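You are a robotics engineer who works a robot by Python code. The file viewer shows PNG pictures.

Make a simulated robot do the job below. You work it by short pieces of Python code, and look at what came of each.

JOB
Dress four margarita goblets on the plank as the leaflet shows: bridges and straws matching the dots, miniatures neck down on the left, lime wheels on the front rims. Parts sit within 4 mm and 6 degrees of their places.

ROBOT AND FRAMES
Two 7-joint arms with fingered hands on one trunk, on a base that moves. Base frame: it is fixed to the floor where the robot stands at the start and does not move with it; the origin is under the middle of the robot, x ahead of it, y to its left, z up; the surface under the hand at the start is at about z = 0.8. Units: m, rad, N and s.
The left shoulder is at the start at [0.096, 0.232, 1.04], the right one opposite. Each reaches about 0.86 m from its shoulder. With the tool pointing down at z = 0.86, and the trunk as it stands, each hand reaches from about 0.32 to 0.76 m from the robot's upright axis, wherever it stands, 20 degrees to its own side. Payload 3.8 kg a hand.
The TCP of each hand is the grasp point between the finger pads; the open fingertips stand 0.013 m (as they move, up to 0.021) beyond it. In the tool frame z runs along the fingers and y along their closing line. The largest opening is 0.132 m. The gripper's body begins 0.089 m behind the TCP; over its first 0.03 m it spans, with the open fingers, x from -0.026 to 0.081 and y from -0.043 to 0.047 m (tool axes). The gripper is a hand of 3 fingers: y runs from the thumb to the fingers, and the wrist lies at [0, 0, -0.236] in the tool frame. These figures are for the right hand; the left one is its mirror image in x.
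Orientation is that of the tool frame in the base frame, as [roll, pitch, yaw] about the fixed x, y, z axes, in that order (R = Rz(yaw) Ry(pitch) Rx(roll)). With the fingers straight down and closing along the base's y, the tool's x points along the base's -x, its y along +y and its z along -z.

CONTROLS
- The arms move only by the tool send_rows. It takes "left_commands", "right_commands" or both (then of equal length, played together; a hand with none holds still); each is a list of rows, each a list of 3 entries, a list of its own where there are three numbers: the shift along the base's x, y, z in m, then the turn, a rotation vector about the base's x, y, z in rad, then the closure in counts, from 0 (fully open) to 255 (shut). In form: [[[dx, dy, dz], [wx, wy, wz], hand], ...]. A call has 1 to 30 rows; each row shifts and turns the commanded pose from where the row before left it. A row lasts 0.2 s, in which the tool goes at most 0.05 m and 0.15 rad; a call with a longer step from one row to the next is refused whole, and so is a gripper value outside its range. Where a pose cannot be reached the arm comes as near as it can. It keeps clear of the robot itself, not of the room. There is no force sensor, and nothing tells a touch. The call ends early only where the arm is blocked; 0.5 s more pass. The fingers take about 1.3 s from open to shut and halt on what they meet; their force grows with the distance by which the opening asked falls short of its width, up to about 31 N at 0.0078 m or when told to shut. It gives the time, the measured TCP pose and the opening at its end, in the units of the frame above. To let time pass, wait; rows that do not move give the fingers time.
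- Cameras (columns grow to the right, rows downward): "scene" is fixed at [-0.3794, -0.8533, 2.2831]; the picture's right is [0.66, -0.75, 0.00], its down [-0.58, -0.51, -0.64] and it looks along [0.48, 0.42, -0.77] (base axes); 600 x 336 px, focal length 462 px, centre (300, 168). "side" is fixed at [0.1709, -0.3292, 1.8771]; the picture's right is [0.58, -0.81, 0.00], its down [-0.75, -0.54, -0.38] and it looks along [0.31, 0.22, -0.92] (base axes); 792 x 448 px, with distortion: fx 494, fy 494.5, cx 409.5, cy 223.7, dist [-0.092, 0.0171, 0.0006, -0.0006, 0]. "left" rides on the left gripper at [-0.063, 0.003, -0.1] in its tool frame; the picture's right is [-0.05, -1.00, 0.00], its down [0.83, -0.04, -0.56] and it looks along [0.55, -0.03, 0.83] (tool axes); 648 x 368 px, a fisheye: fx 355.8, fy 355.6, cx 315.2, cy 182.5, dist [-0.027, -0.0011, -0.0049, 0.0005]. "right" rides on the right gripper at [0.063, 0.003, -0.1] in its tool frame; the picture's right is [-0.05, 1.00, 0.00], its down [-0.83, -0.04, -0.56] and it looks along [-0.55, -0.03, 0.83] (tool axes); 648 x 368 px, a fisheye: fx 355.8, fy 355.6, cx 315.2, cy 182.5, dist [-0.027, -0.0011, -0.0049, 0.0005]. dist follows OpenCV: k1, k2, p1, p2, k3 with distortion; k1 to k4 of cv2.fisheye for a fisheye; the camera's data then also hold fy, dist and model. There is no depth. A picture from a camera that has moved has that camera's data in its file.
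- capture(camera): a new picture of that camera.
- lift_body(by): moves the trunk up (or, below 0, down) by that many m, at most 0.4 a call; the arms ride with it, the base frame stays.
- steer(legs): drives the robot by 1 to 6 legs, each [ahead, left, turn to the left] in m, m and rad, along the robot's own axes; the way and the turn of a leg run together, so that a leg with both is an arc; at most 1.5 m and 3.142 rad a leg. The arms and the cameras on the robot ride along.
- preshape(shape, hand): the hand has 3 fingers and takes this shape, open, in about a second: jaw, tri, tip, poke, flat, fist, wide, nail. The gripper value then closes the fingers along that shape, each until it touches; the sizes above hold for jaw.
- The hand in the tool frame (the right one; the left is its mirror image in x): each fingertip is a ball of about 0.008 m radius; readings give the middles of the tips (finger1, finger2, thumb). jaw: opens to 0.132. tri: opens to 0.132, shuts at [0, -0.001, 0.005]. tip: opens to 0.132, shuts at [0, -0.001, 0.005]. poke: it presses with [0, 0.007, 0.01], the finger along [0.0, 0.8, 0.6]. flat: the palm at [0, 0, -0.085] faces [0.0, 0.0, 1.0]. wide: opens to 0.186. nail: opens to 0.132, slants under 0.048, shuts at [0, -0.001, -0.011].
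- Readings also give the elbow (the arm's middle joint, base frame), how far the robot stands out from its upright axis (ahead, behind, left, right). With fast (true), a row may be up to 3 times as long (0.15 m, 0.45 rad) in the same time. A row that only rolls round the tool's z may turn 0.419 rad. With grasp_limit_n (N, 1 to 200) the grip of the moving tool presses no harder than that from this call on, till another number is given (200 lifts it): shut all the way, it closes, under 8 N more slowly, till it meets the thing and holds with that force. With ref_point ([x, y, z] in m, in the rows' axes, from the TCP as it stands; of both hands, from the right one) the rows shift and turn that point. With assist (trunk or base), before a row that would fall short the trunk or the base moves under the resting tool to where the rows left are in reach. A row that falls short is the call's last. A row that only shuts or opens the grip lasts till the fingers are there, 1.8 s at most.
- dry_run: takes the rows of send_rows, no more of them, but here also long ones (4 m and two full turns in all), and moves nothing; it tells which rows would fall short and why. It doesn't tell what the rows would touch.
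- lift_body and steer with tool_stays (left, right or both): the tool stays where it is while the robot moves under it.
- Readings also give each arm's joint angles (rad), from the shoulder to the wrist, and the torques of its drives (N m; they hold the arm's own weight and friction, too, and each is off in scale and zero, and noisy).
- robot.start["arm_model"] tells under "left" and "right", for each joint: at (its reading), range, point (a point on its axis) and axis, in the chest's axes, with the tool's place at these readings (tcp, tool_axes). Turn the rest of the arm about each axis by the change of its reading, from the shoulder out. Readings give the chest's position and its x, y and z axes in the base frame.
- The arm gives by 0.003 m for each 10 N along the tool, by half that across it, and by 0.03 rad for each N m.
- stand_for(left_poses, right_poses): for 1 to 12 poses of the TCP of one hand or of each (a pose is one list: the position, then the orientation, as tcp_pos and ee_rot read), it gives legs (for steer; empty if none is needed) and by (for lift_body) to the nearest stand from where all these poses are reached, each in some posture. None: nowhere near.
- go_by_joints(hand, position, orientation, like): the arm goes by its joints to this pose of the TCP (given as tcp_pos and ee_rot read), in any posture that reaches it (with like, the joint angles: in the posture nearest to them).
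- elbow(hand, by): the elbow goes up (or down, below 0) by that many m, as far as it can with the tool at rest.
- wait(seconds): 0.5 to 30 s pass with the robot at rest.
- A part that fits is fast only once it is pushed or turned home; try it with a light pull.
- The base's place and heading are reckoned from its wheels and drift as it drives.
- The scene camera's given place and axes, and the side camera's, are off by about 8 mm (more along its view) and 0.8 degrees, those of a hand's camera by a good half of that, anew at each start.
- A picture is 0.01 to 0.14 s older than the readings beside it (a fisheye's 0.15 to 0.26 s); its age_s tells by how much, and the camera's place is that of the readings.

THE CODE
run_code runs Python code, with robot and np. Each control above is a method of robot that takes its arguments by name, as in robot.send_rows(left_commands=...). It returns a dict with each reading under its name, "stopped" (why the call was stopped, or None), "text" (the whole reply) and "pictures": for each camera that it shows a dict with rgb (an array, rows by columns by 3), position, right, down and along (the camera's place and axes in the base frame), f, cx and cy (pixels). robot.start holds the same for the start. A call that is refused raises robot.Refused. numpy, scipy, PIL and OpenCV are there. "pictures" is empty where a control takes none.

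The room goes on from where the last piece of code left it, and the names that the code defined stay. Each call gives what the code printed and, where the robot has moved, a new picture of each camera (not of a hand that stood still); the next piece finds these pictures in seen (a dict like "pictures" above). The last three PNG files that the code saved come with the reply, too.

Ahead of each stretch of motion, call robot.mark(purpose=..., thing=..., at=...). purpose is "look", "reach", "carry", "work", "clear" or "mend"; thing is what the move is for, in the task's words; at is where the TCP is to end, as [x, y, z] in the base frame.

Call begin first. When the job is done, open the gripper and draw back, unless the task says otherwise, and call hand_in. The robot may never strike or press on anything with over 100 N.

Request:
begin()

```text
The code runs in /workdir/runs/start0.
time_s: 0.0
left_tcp_pos: [0.3688, 0.0529, 1.1142]
left_ee_rot: [3.139, 0.002, -3.141]
left_opening: 0.1316
left_shape: jaw
left_fingertips: [[-0.0122, 0.0735, 0.0053], [0.0111, 0.0743, 0.0045], [-0.0007, -0.0755, 0.0041]]
left_joint angles: [2.562, 0.904, -0.99, 1.717, -0.925, 2.011, 0.058]
left_joint torques: [11.79, 2.4, 4.19, -1.9, 0.07, 0.13, -0.09]
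left_elbow: [0.3598, 0.3156, 1.2096]
right_tcp_pos: [0.3003, -0.2165, 1.11]
right_ee_rot: [3.14, 0.0, -3.141]
right_opening: 0.1321
right_shape: jaw
right_fingertips: [[0.0112, 0.0742, 0.0054], [-0.0128, 0.074, 0.0048], [-0.0005, -0.0751, 0.0047]]
right_joint angles: [0.768, 2.553, 0.485, 1.939, -0.433, 1.7, 2.388]
right_joint torques: [3.63, 4.99, 2.44, -4.49, -0.01, 0.02, 0.0]
right_elbow: [0.0916, -0.4193, 1.2782]
trunk travel left (down, up): [-0.325, 0.157]
robot x, y, heading: [-0.0019, 0.0017, -0.0]
stands out: [0.455, 0.283, 0.385, 0.499]
chest position: [0.0513, -0.0008, 1.0253]
chest axes: [[0.8578, 0.0, -0.514], [0.0, 1.0, 0.0], [0.514, 0.0, 0.8578]]
at 0 s; pictures: scene, right, left, side
```

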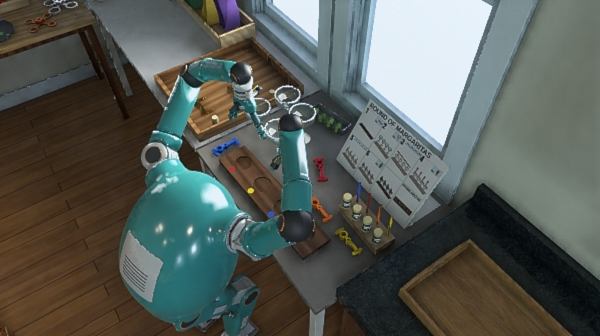

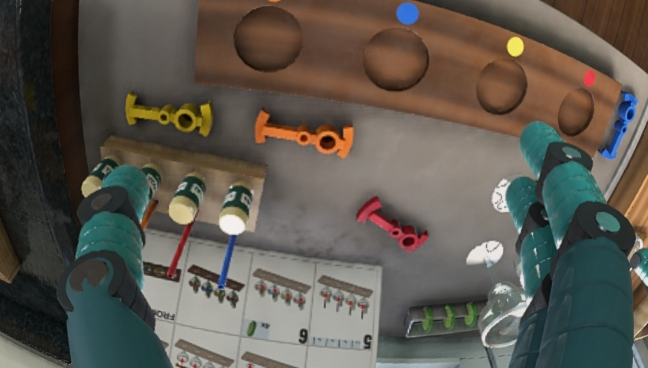

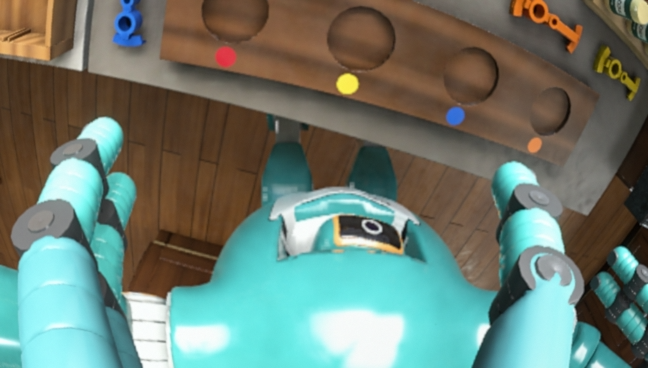

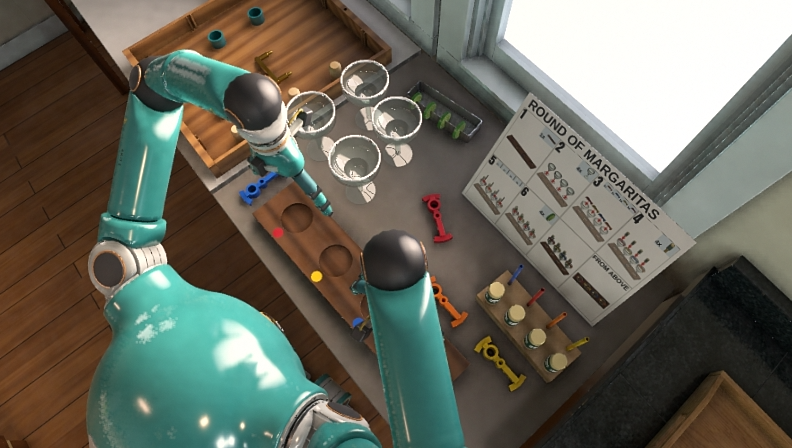

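```python
import cv2, numpy as np, json
from PIL import Image
print(robot.start.keys())
P=robot.start['pictures']
for k,v in P.items():
    print(k,{a:(b if a!='rgb' else b.shape) for a,b in v.items()})
print(robot.start['arm_model'])
def crop(img,x0,y0,x1,y1,s,name):
    im=Image.fromarray(img[y0:y1,x0:x1]).resize(((x1-x0)*s,(y1-y0)*s),Image.LANCZOS); im.save(name)
crop(P['side']['rgb'],450,80,710,340,5,'a.png')
crop(P['side']['rgb'],220,40,500,260,5,'b.png')
crop(P['right']['rgb'],0,0,648,368,2,'c.png')
```

```text
dict_keys(['stopped', 'text', 'time_s', 'left_tcp_pos', 'left_ee_rot', 'left_opening', 'left_shape', 'left_fingertips', 'left_joint angles', 'left_joint torques', 'left_elbow', 'right_tcp_pos', 'right_ee_rot', 'right_opening', 'right_shape', 'right_fingertips', 'right_joint angles', 'right_joint torques', 'right_elbow', 'trunk travel left (down, up)', 'robot x, y, heading', 'stands out', 'chest position', 'chest axes', 'pictures', 'arm_model'])
scene {'position': array([-0.3794, -0.8533,  2.2831]), 'right': array([ 0.6582, -0.7529,  0.    ]), 'down': array([-0.5797, -0.5068, -0.638 ]), 'along': array([ 0.4804,  0.4199, -0.77  ]), 'f': 461.6, 'cx': 300.0, 'cy': 168.0, 'age_s': 0.114, 'rgb': (336, 600, 3)}
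right {'position': array([ 0.2386, -0.2141,  1.2109]), 'right': array([5.140e-02, 9.986e-01, 8.000e-04]), 'down': array([ 0.8306, -0.0432,  0.5551]), 'along': array([ 0.5545, -0.0279, -0.8317]), 'f': 355.8, 'cx': 315.2, 'cy': 182.5, 'fy': 355.6, 'dist': array([-0.027 , -0.0011, -0.0049,  0.0005]), 'model': 'fisheye', 'age_s': 0.204, 'rgb': (368, 648, 3)}
left {'position': array([0.4301, 0.056 , 1.215 ]), 'right': array([ 5.080e-02, -9.988e-01, -5.000e-04]), 'down': array([-0.8305, -0.0425,  0.5554]), 'along': array([-0.5547, -0.0278, -0.8316]), 'f': 355.8, 'cx': 315.2, 'cy': 182.5, 'fy': 355.6, 'dist': array([-0.027 , -0.0011, -0.0049,  0.0005]), 'model': 'fisheye', 'age_s': 0.227, 'rgb': (368, 648, 3)}
side {'position': array([ 0.1709, -0.3292,  1.8771]), 'right': array([ 0.5832, -0.8124,  0.    ]), 'down': array([-0.75  , -0.5384, -0.3841]), 'along': array([ 0.312 ,  0.224 , -0.9233]), 'f': 494.0, 'cx': 409.5, 'cy': 223.7, 'fy': 494.5, 'dist': array([-0.092 ,  0.0171,  0.0006, -0.0006,  0.    ]), 'model': 'radial', 'age_s': 0.093, 'rgb': (448, 792, 3)}
{'left': {'at': [2.56197, 0.90356, -0.9889, 1.71758, -0.92502, 2.00992, 0.05829], 'range': [[-1.15192, 2.96706], [-0.40143, 2.56563], [-2.56563, 2.56563], [0.03491, 2.51327], [-2.86234, 2.86234], [-2.00713, 2.00713], [-3.00197, 3.00197]], 'point': [[0.02, 0.1739, 0.0], [0.0312, 0.2318, 0.0358], [0.0748, 0.2646, 0.1157], [0.1706, 0.3155, 0.3157], [0.1578, 0.2356, 0.3741], [0.1044, 0.0528, 0.4424], [0.1327, 0.0528, 0.3952]], 'axis': [[0.0, -0.9553, -0.2955], [-0.8367, -0.1618, 0.5232], [-0.4509, -0.3387, -0.8258], [0.8699, -0.3742, -0.3215], [0.2639, 0.9035, -0.3376], [0.8564, -0.0584, 0.5131], [-0.514, 0.0001, 0.8578]], 'slides': [False, False, False, False, False, False, False], 'tcp': [0.2259, 0.0528, 0.2396], 'tool_axes':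 [[-0.8578, 0.0001, -0.514], [0.0001, 1.0, 0.0], [0.514, -0.0001, -0.8578]]}, 'right': {'at': [0.76829, 2.55324, 0.48573, 1.93854, -0.43197, 1.70082, 2.38691], 'range': [[-1.15192, 2.96706], [-0.40143, 2.56563], [-2.56563, 2.56563], [0.03491, 2.51327], [-2.86234, 2.86234], [-2.00713, 2.00713], [-3.00197, 3.00197]], 'point': [[0.02, -0.1739, 0.0], [0.0342, -0.2412, 0.0055], [-0.0082, -0.3, 0.0696], [-0.0958, -0.4211, 0.2412], [-0.0546, -0.3633, 0.3114], [0.0498, -0.2172, 0.4046], [0.0781, -0.2172, 0.3574]], 'axis': [[0.0, -0.9553, 0.2955], [-0.7191, -0.2054, -0.6639], [-0.4383, -0.6073, 0.6626], [-0.8126, 0.5828, -0.0034], [0.516, 0.7222, 0.4607], [-0.6245, 0.6852, -0.3747], [0.5145, 0.0, -0.8575]], 'slides': [False, False, False, False, False, False, False], 'tcp': [0.1714, -0.2172, 0.2019], 'tool_axes': [[-0.8575, 0.0002, -0.5145], [0.0002, 1.0, 0.0001], [0.5145, 0.0, -0.8575]]}}
at 0 s; pictures: a.png, b.png, c.png
```

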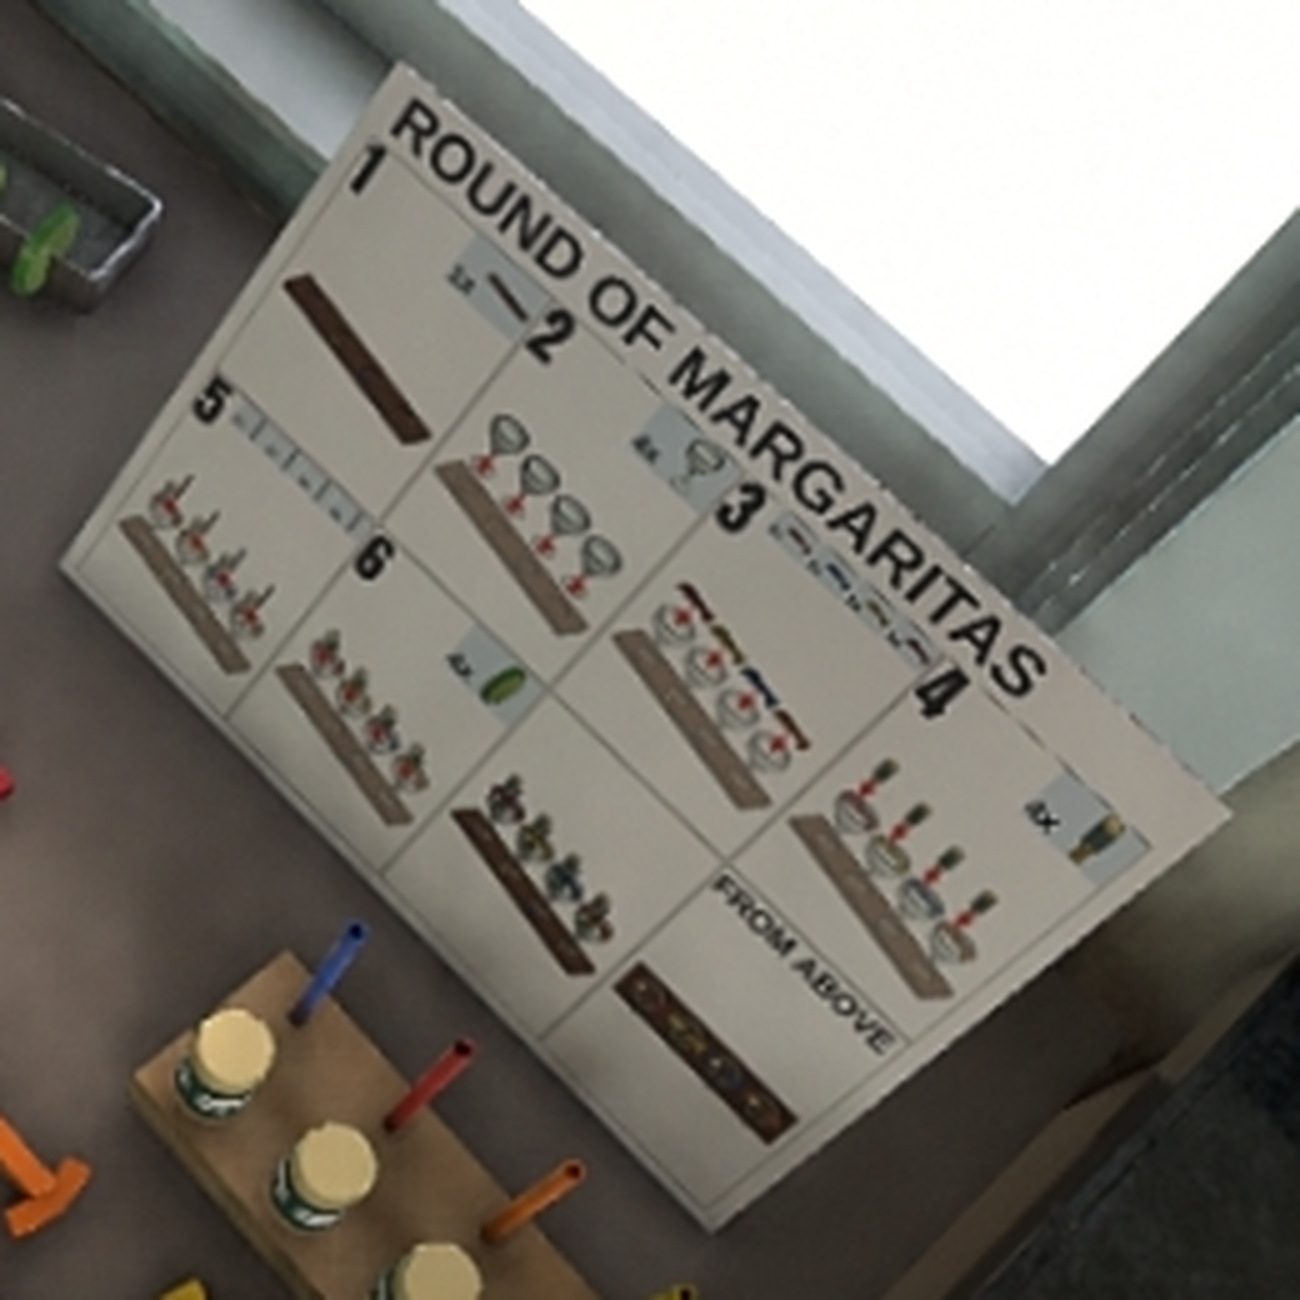

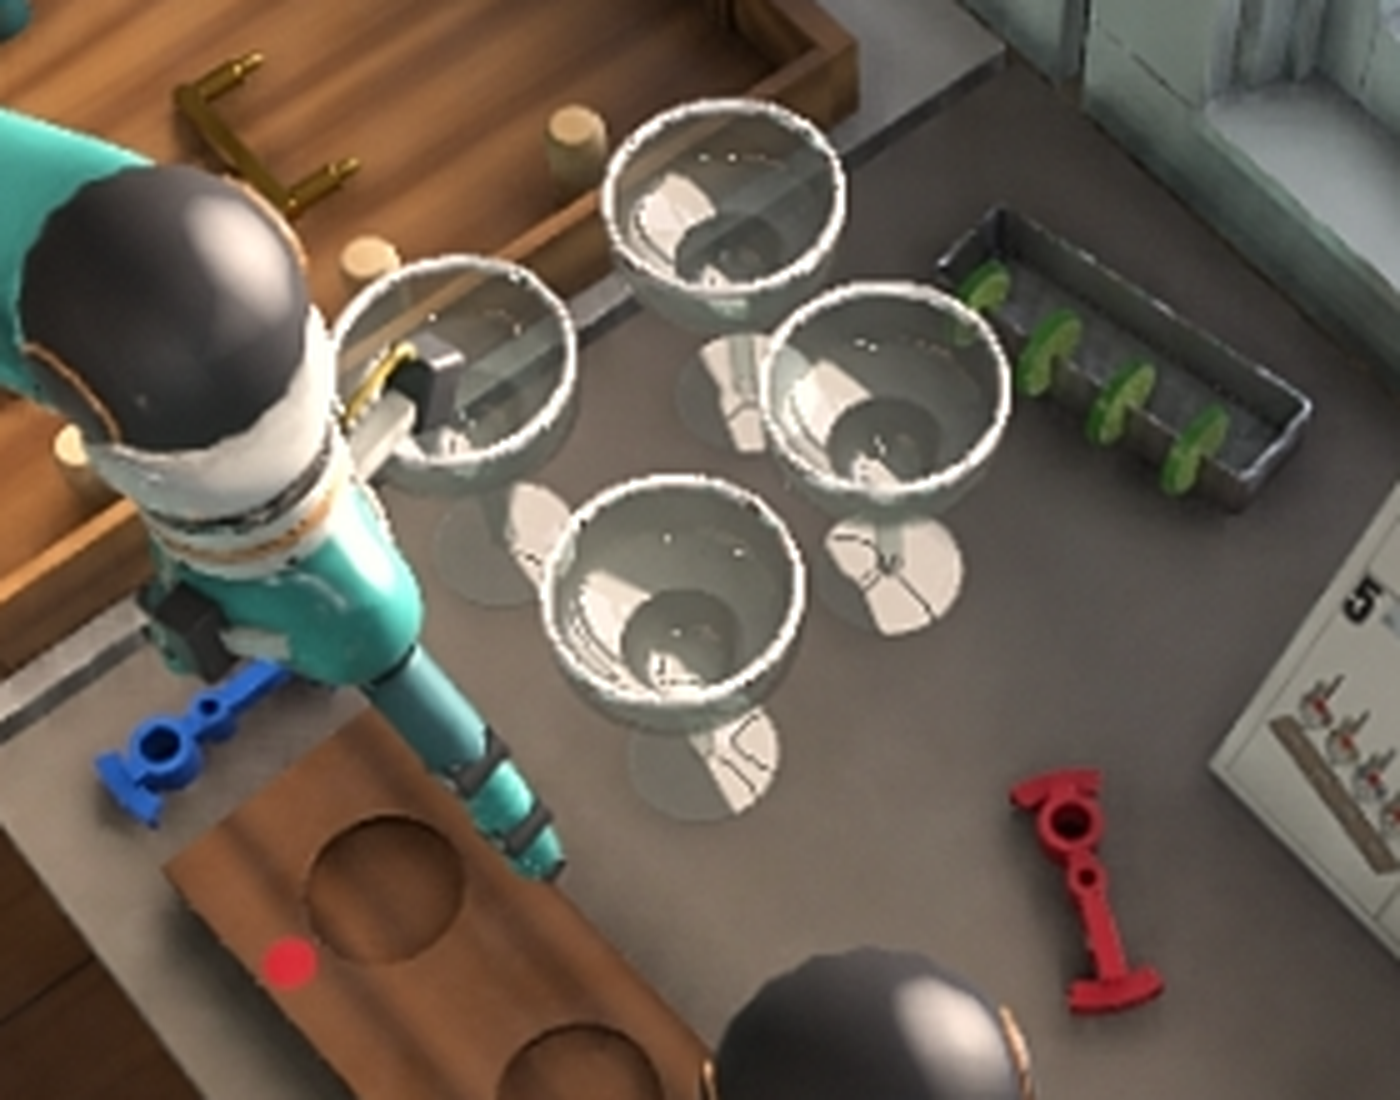

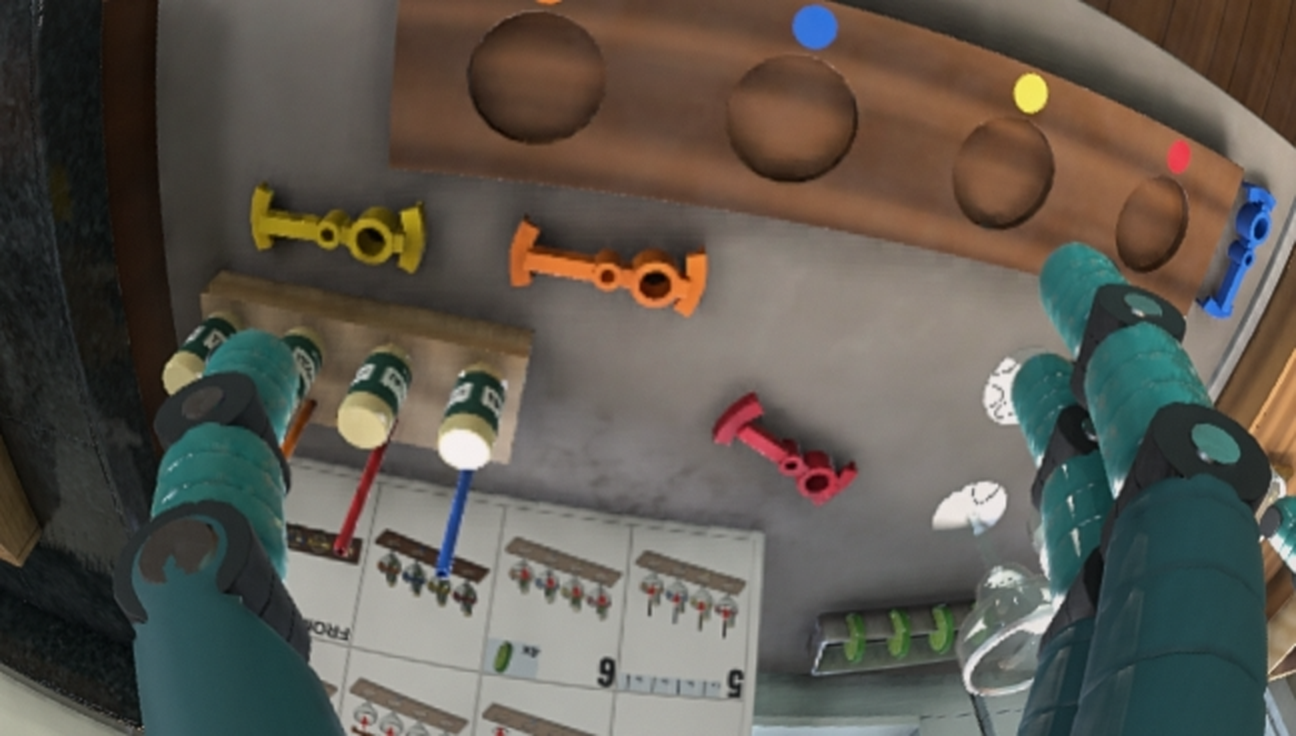

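```python
from scipy.spatial.transform import Rotation as Rot
from scipy.optimize import least_squares
def camR(c): 
    R=np.stack([c['right'],c['down'],c['along']],1).astype(float)
    u,s,vt=np.linalg.svd(R); return u@vt
def proj(c,X):
    X=np.asarray(X,float); sh=X.shape[:-1]; X=X.reshape(-1,3)
    p=(X-c['position'])@camR(c)
    m=c.get('model'); fx=c['f']; fy=c.get('fy',fx)
    if m=='fisheye':
        r=np.hypot(p[:,0],p[:,1]); th=np.arctan2(r,p[:,2]); k=c['dist']
        td=th*(1+k[0]*th**2+k[1]*th**4+k[2]*th**6+k[3]*th**8)
        x=p[:,0]/np.maximum(r,1e-12)*td; y=p[:,1]/np.maximum(r,1e-12)*td
    else:
        x=p[:,0]/p[:,2]; y=p[:,1]/p[:,2]
        if m=='radial':
            k1,k2,p1,p2,k3=c['dist']; r2=x*x+y*y; g=1+k1*r2+k2*r2**2+k3*r2**3
            x,y=x*g+2*p1*x*y+p2*(r2+2*x*x), y*g+p1*(r2+2*y*y)+2*p2*x*y
    return np.stack([fx*x+c['cx'],fy*y+c['cy']],-1).reshape(*sh,2)
def ray(c,uv):
    uv=np.asarray(uv,float); sh=uv.shape[:-1]; uv=uv.reshape(-1,2)
    m=c.get('model'); fx=c['f']; fy=c.get('fy',fx)
    x=(uv[:,0]-c['cx'])/fx; y=(uv[:,1]-c['cy'])/fy
    if m=='fisheye':
        td=np.hypot(x,y); th=td.copy(); k=c['dist']
        for _ in range(20): th=td/(1+k[0]*th**2+k[1]*th**4+k[2]*th**6+k[3]*th**8)
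        s=np.sin(th)/np.maximum(td,1e-12); d=np.stack([x*s,y*s,np.cos(th)],-1)
    else:
        if m=='radial':
            k1,k2,p1,p2,k3=c['dist']; x0,y0=x.copy(),y.copy()
            for _ in range(30):
                r2=x*x+y*y; g=1+k1*r2+k2*r2**2+k3*r2**3
                x,y=(x0-2*p1*x*y-p2*(r2+2*x*x))/g,(y0-p1*(r2+2*y*y)-2*p2*x*y)/g
        d=np.stack([x,y,np.ones_like(x)],-1); d/=np.linalg.norm(d,axis=1,keepdims=True)
    return (d@camR(c).T).reshape(*sh,3)
def onz(c,uv,z):
    d=ray(c,uv); t=(z-c['position'][2])/d[...,2]; return c['position']+d*t[...,None]
def tri(obs):
    A=np.zeros((3,3)); b=np.zeros(3)
    for c,uv in obs:
        d=ray(c,uv); M=np.eye(3)-np.outer(d,d); A+=M; b+=M@c['position']
    X=np.linalg.solve(A,b)
    return X,[np.round(proj(c,X)-np.array(uv),1) for c,uv in obs]
def ortho(c,z,x0,x1,y0,y1,res,name=None,grid=0.05):
    xs=np.arange(x1,x0,-res); ys=np.arange(y1,y0,-res)
    X=np.stack(list(np.meshgrid(xs,ys,indexing='ij'))+[np.full((len(xs),len(ys)),z)],-1)
    uv=proj(c,X).astype(np.float32)
    im=cv2.remap(c['rgb'],uv[...,0],uv[...,1],cv2.INTER_CUBIC)
    if grid:
        im=im.copy()
        for gx in np.arange(np.ceil(x0/grid)*grid,x1,grid):
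            r=int(round((x1-gx)/res)); cv2.line(im,(0,r),(12,r),(255,255,0),1); cv2.putText(im,'%.2f'%gx,(14,r+4),0,0.4,(255,255,0),1)
            for gy in np.arange(np.ceil(y0/grid)*grid,y1,grid):
                cc=int(round((y1-gy)/res)); cv2.drawMarker(im,(cc,r),(0,255,255),cv2.MARKER_CROSS,5,1)
        for gy in np.arange(np.ceil(y0/grid)*grid,y1,grid):
            cc=int(round((y1-gy)/res)); cv2.putText(im,'%.2f'%gy,(cc-15,12),0,0.4,(255,255,0),1)
    if name: Image.fromarray(im).save(name)
    return im
np.set_printoptions(precision=4,suppress=True,linewidth=150)
S0={k:dict(v) for k,v in P.items()}
ortho(S0['side'],0.8,0.15,0.85,-0.55,0.35,0.0007,'a.png')
ortho(S0['right'],0.8,0.15,0.85,-0.55,0.35,0.0007,'b.png')
ortho(S0['left'],0.8,0.15,0.85,-0.55,0.35,0.0007,'c.png');
```

```text
at 0 s; pictures: a.png, b.png, c.png
```

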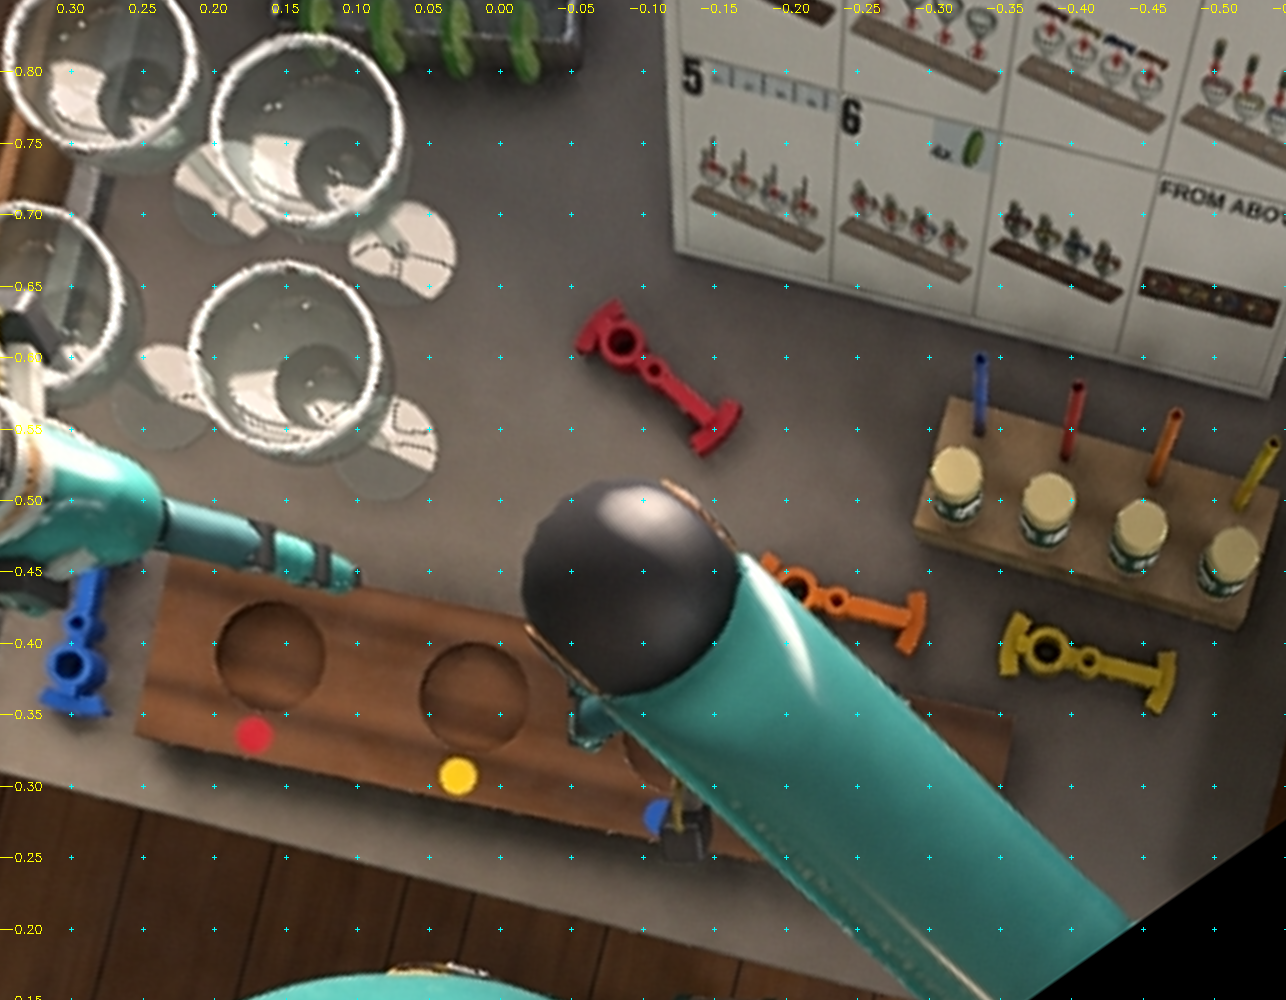

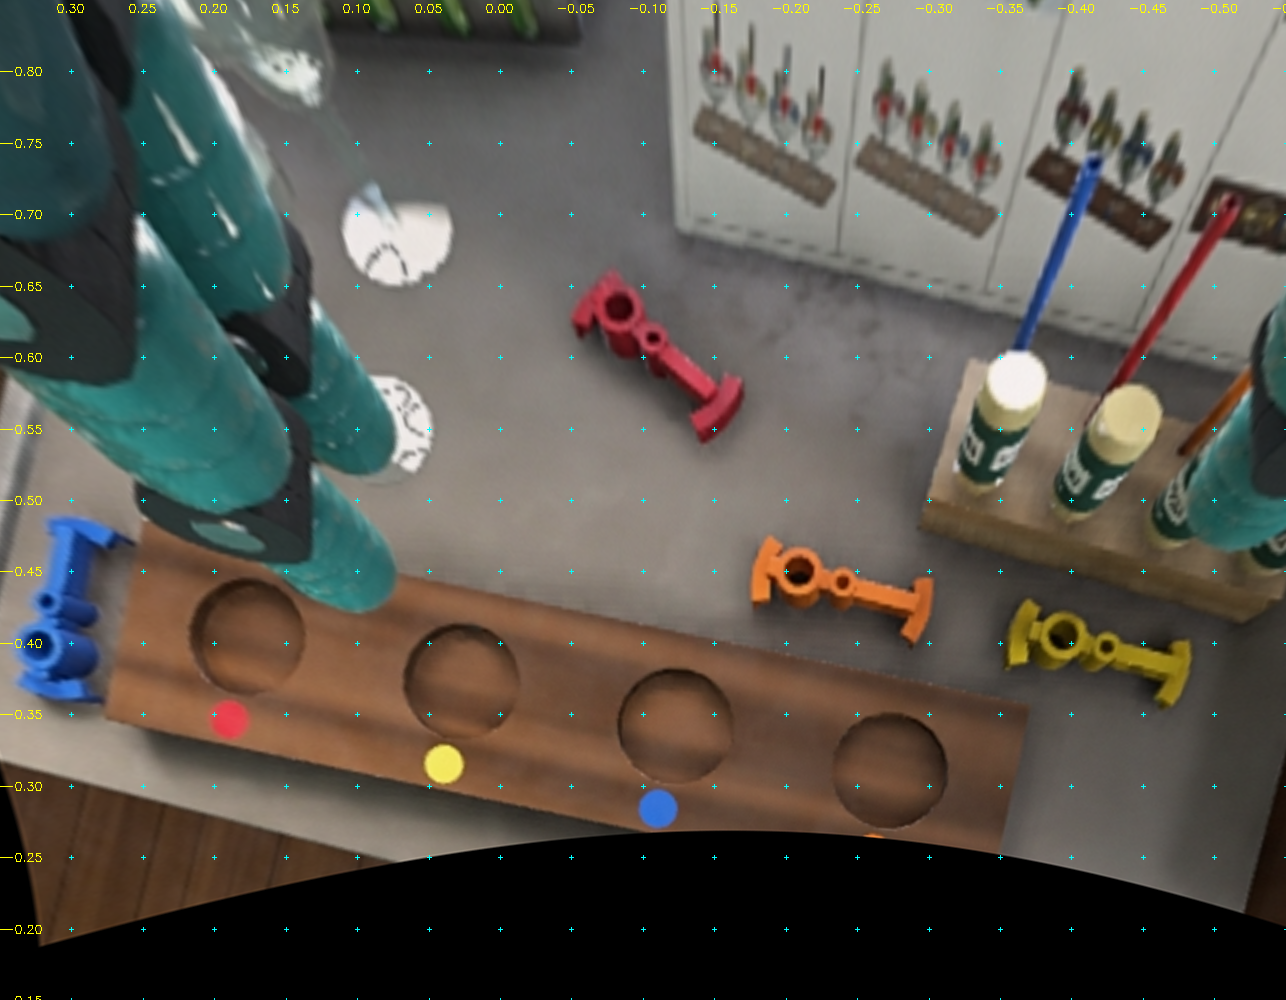

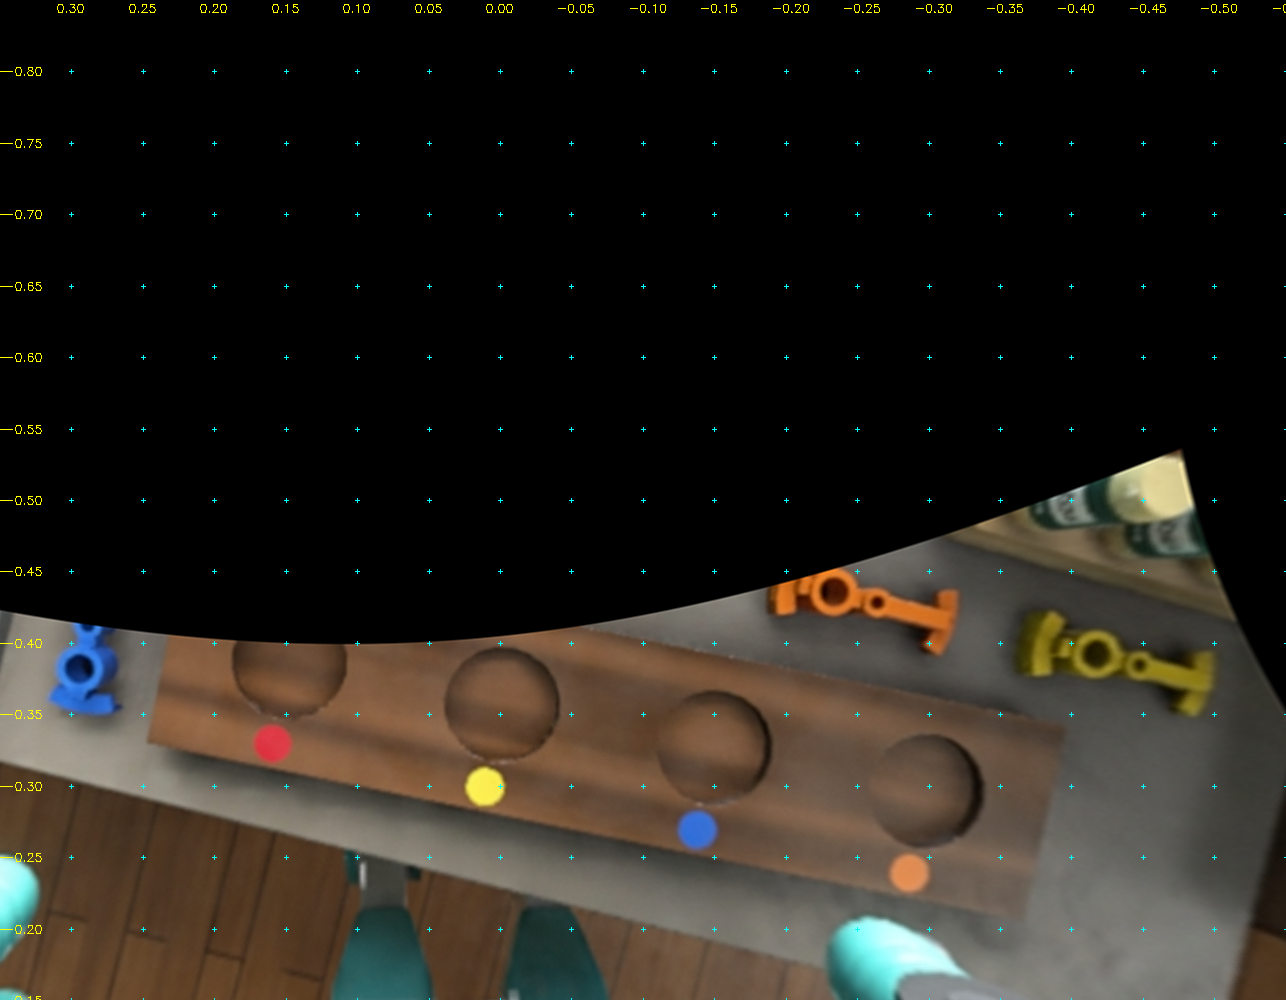

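```python
def zoom(c,x0,y0,x1,y1,s,pts=None,ticks=10,gain=1.0,interp=cv2.INTER_CUBIC,lines=None):
    img=c['rgb'] if isinstance(c,dict) else c
    M=np.array([[s,0,-x0*s],[0,s,-y0*s]],float)   # pixel centre (x0,y0) -> (0,0)
    im=cv2.warpAffine(img,M,(int((x1-x0)*s),int((y1-y0)*s)),flags=interp)
    if gain!=1: im=np.clip(255*(im/255.)**(1/gain),0,255).astype(np.uint8)
    im=np.ascontiguousarray(im)
    if ticks:
        for u in range(int(np.ceil(x0/ticks)*ticks),int(x1),ticks):
            cv2.line(im,(int((u-x0)*s),0),(int((u-x0)*s),6),(255,255,0),1); cv2.putText(im,str(u),(int((u-x0)*s)-12,18),0,0.35,(255,255,0),1)
        for v in range(int(np.ceil(y0/ticks)*ticks),int(y1),ticks):
            cv2.line(im,(0,int((v-y0)*s)),(6,int((v-y0)*s)),(255,255,0),1); cv2.putText(im,str(v),(8,int((v-y0)*s)+4),0,0.35,(255,255,0),1)
    if pts is not None:
        for p in np.asarray(pts).reshape(-1,2):
            if np.all(np.abs(p)<5000): cv2.circle(im,(int(round((p[0]-x0)*s*16)),int(round((p[1]-y0)*s*16))),20,(255,0,255),-1,cv2.LINE_AA,4)
    if lines is not None:
        for L in lines:
            q=np.round((np.clip(np.asarray(L),-3000,3000)-[x0,y0])*s*16).astype(np.int32)
            cv2.polylines(im,[q],False,(0,255,255),1,cv2.LINE_AA,4)
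    return im
def save(im,n): Image.fromarray(im).save(n)
def tile(ims,cols):
    h=max(i.shape[0] for i in ims); w=max(i.shape[1] for i in ims); rows=-(-len(ims)//cols)
    o=np.zeros((rows*(h+4),cols*(w+4),3),np.uint8)
    for k,i in enumerate(ims):
        r,c=divmod(k,cols); o[r*(h+4):r*(h+4)+i.shape[0],c*(w+4):c*(w+4)+i.shape[1]]=i
    return o
save(tile([zoom(S0['right'],580,80,648,165,7),zoom(S0['right'],345,185,440,260,7),zoom(S0['right'],245,95,360,170,6),zoom(S0['left'],500,0,648,110,5)],2),'a.png')
save(zoom(S0['scene'],200,70,450,270,6,gain=1.3),'b.png')
save(tile([zoom(S0['right'],395,230,560,360,5,gain=1.3),zoom(S0['side'],395,70,495,150,8,gain=1.3),zoom(S0['right'],70,130,275,300,4,gain=1.3),zoom(S0['side'],465,255,600,395,5,gain=1.3)],2),'c.png')
```

```text
at 0 s; pictures: a.png, b.png, c.png
```

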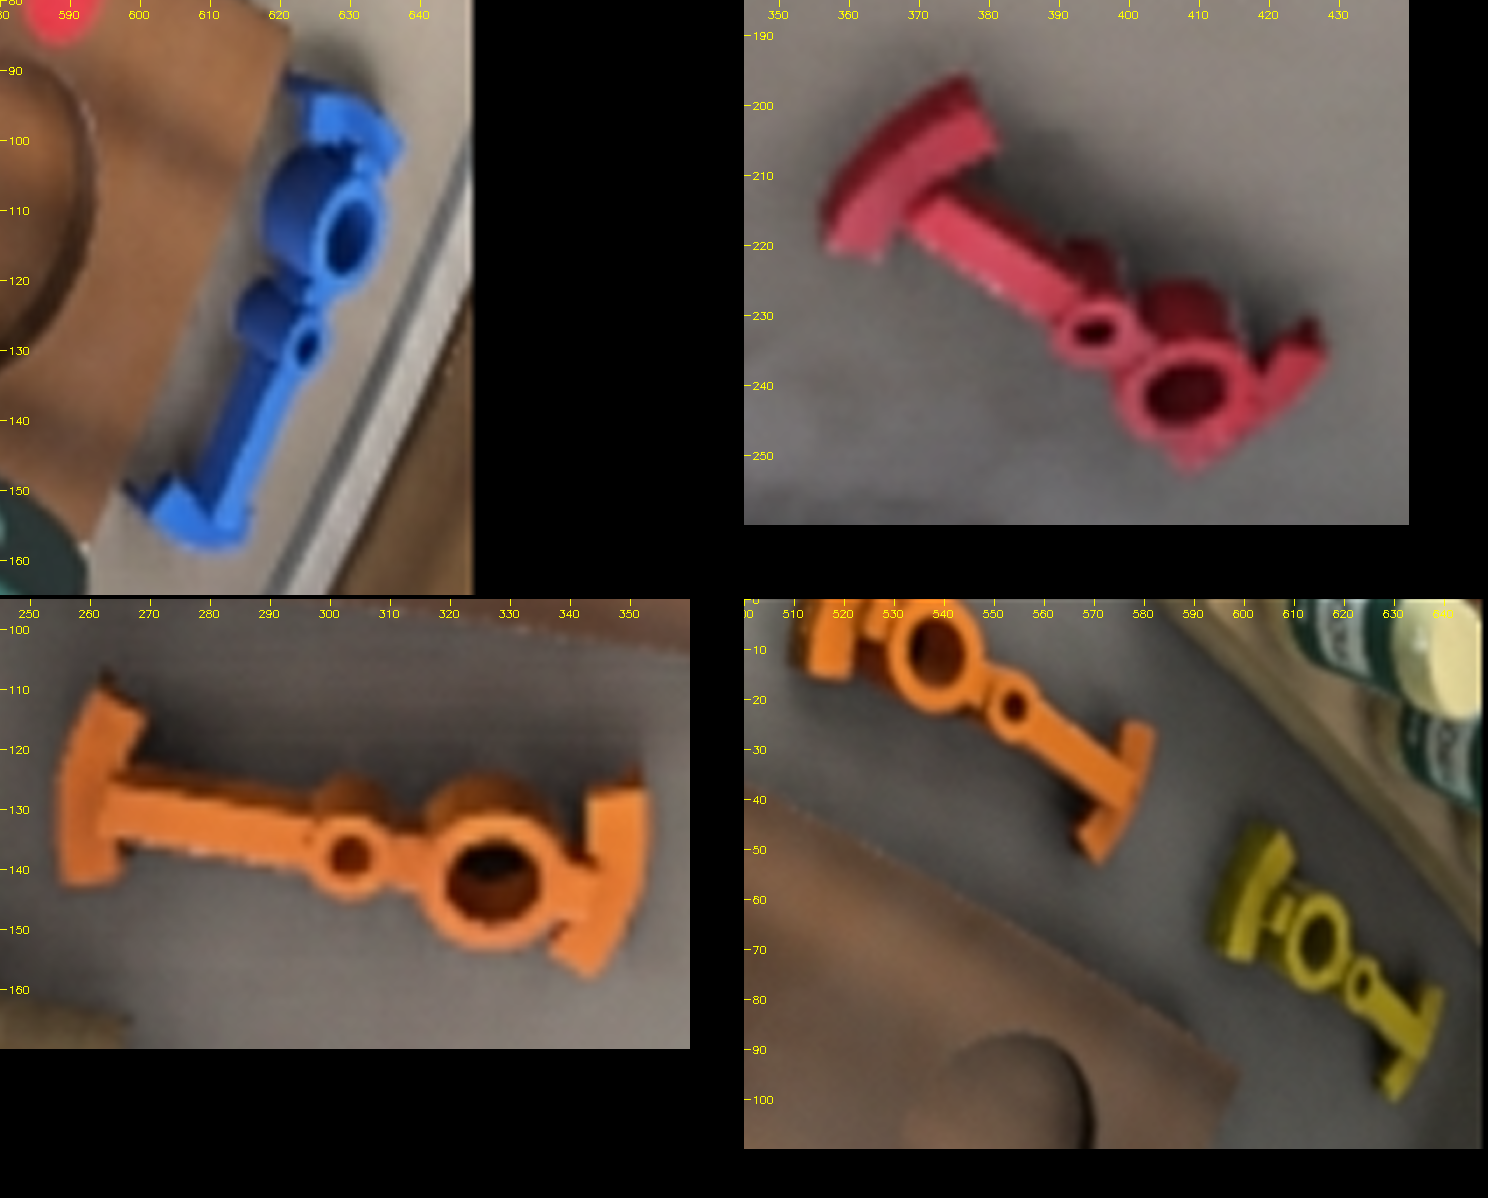

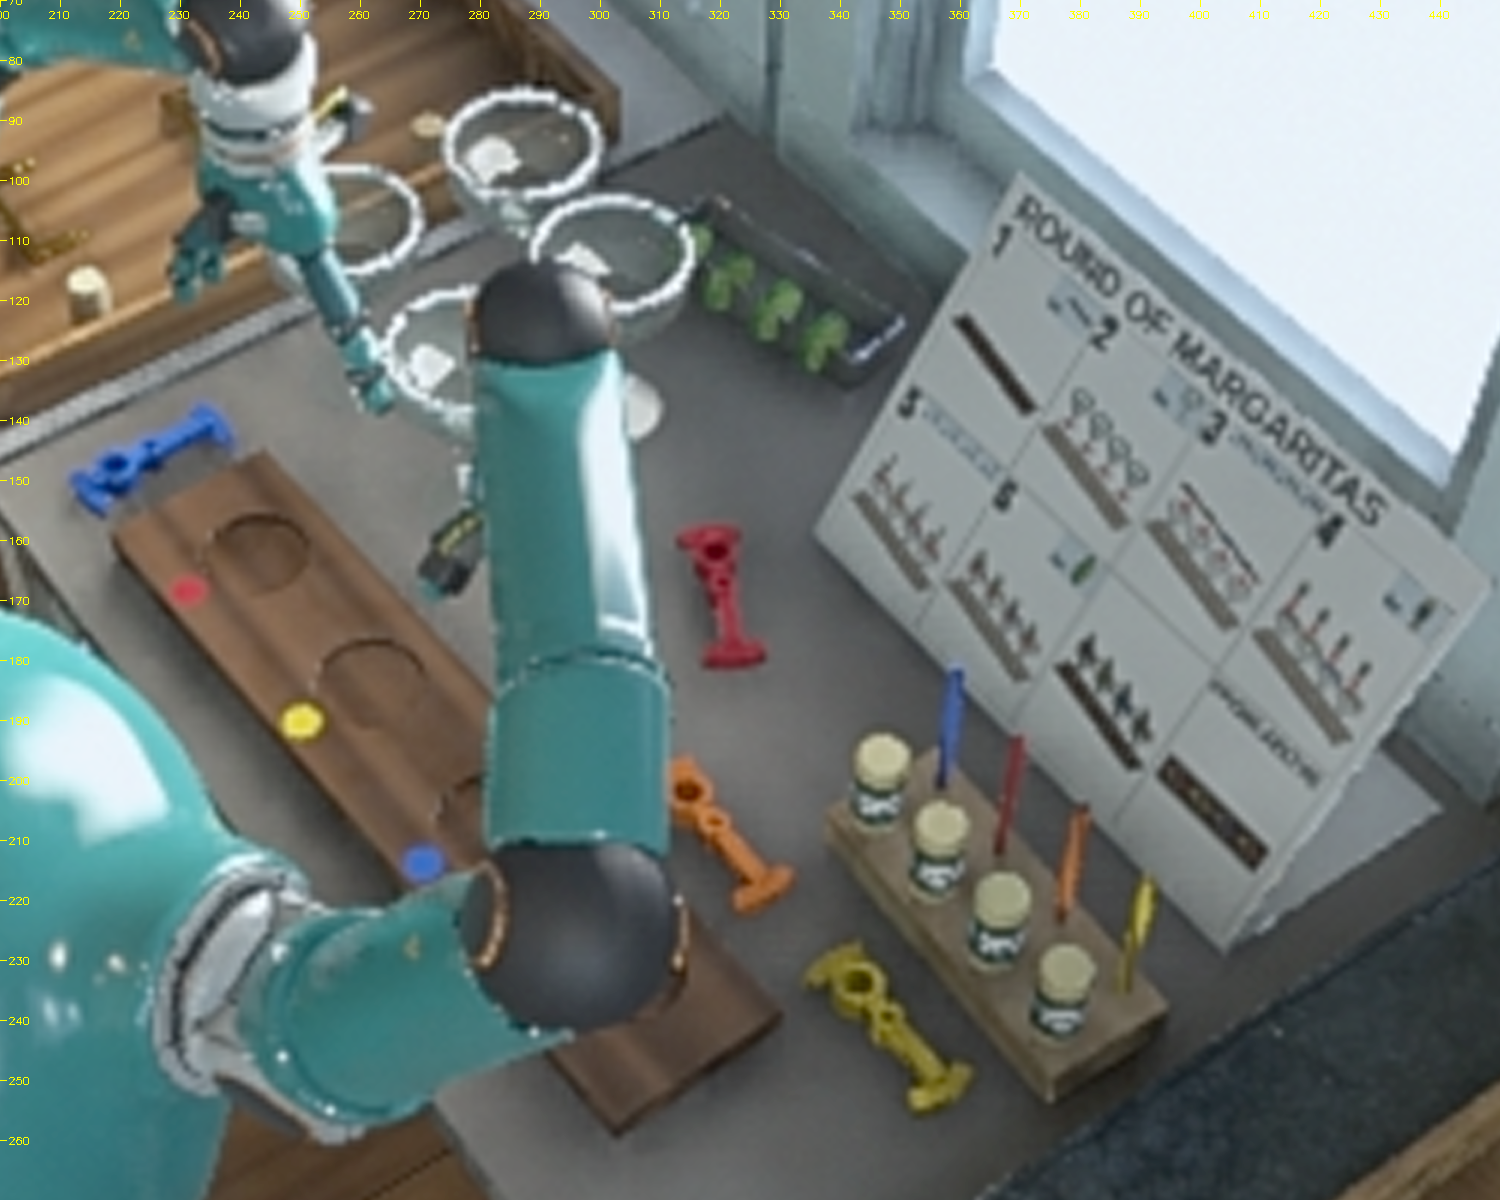

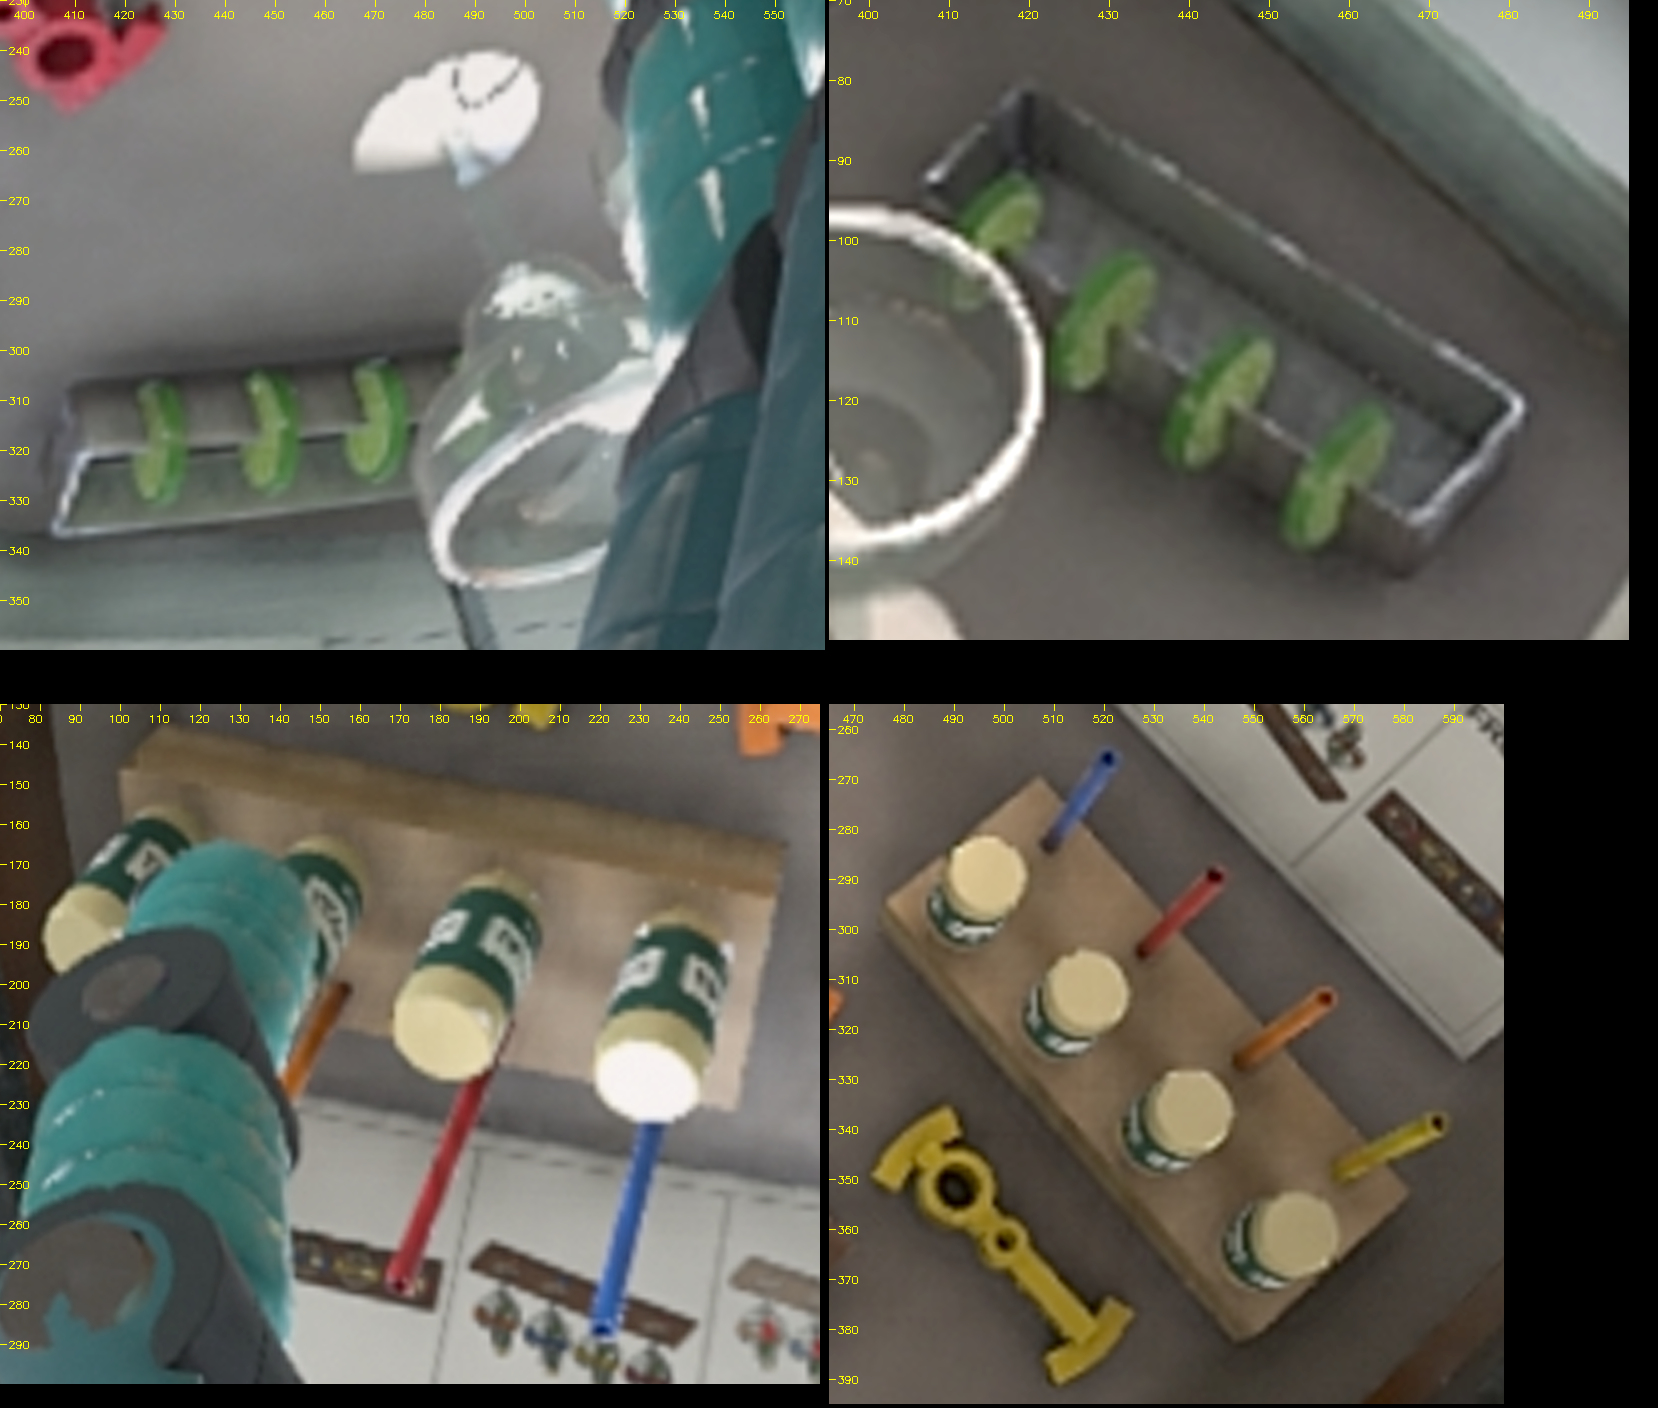

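```python
def blob(c,u,v,r,thr=0.5):
    img=c['rgb'].astype(float); s=4
    x0,y0=u-r,v-r
    M=np.array([[s,0,-x0*s],[0,s,-y0*s]],float)
    w=cv2.warpAffine(img,M,(int(2*r*s)+1,int(2*r*s)+1),flags=cv2.INTER_LINEAR,borderMode=cv2.BORDER_REPLICATE)
    n=w.shape[0]//2
    fg=w[n-3:n+4,n-3:n+4].reshape(-1,3).mean(0)
    bg=np.median(np.concatenate([w[0],w[-1],w[:,0],w[:,-1]]),0)
    a=((w-bg)@(fg-bg))/((fg-bg)@(fg-bg))
    m=(a>thr).astype(np.uint8)
    k,lab=cv2.connectedComponents(m); m=lab==lab[n,n]
    yy,xx=np.nonzero(m)
    return np.array([x0+xx.mean()/s,y0+yy.mean()/s]), np.sqrt(m.sum()/np.pi)/s
VIEWS={}; OBS=[]
def addview(name,cam,c): VIEWS[name]=(cam,dict(c))
for k in S0: addview(k+'0',k,S0[k])
def ob(view,pt,uv,sig=0.4):
    global OBS
    OBS=[o for o in OBS if not(o[0]==view and o[1]==pt)]
    OBS.append((view,pt,np.array(uv,float),sig))
for view,lst in {'scene0':[('dR',231.5,168.5,6),('dY',250.3,190,6),('dB',270.3,213.7,5)],
  'side0':[('dR',278,232.5,8),('dY',316,276,9)],
  'right0':[('dR',589.5,78,12),('dY',515,46,15),('dB',407,13,14)],
  'left0':[('dR',225,57,16),('dY',347,84,16),('dB',456,116,15),('dO',534,145,12)]}.items():
    for p,u,v,r in lst:
        uv,rad=blob(VIEWS[view][1],u,v,r); print(view,p,uv,rad); ob(view,p,uv,0.25)
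save(tile([zoom(S0['side'],410,185,470,250,8),zoom(S0['side'],420,265,480,335,8),zoom(S0['side'],230,160,290,215,8),zoom(S0['right'],115,85,220,145,6),zoom(S0['left'],100,0,160,55,8)],3),'a.png')
```

```text
scene0 dR [231.1617 168.505 ] 3.002024092604617
scene0 dY [250.1577 190.2285] 2.9619953136257204
scene0 dB [270.56   213.9511] 3.0708191705463217
side0 dR [277.3951 232.3108] 5.211123886941726
side0 dY [315.9745 276.0331] 5.480921045645088
right0 dR [589.1202  77.7422] 7.098762839852545
right0 dY [515.0127  46.0299] 9.040246859333447
right0 dB [407.0613  13.0397] 10.974538859778656
left0 dR [225.0762  56.6836] 10.838645781171431
left0 dY [346.9925  83.6857] 10.640434560768513
left0 dB [454.8892 115.5796] 9.010489184542264
left0 dO [534.2026 144.7088] 7.16015265504003
at 0 s; pictures: a.png
```

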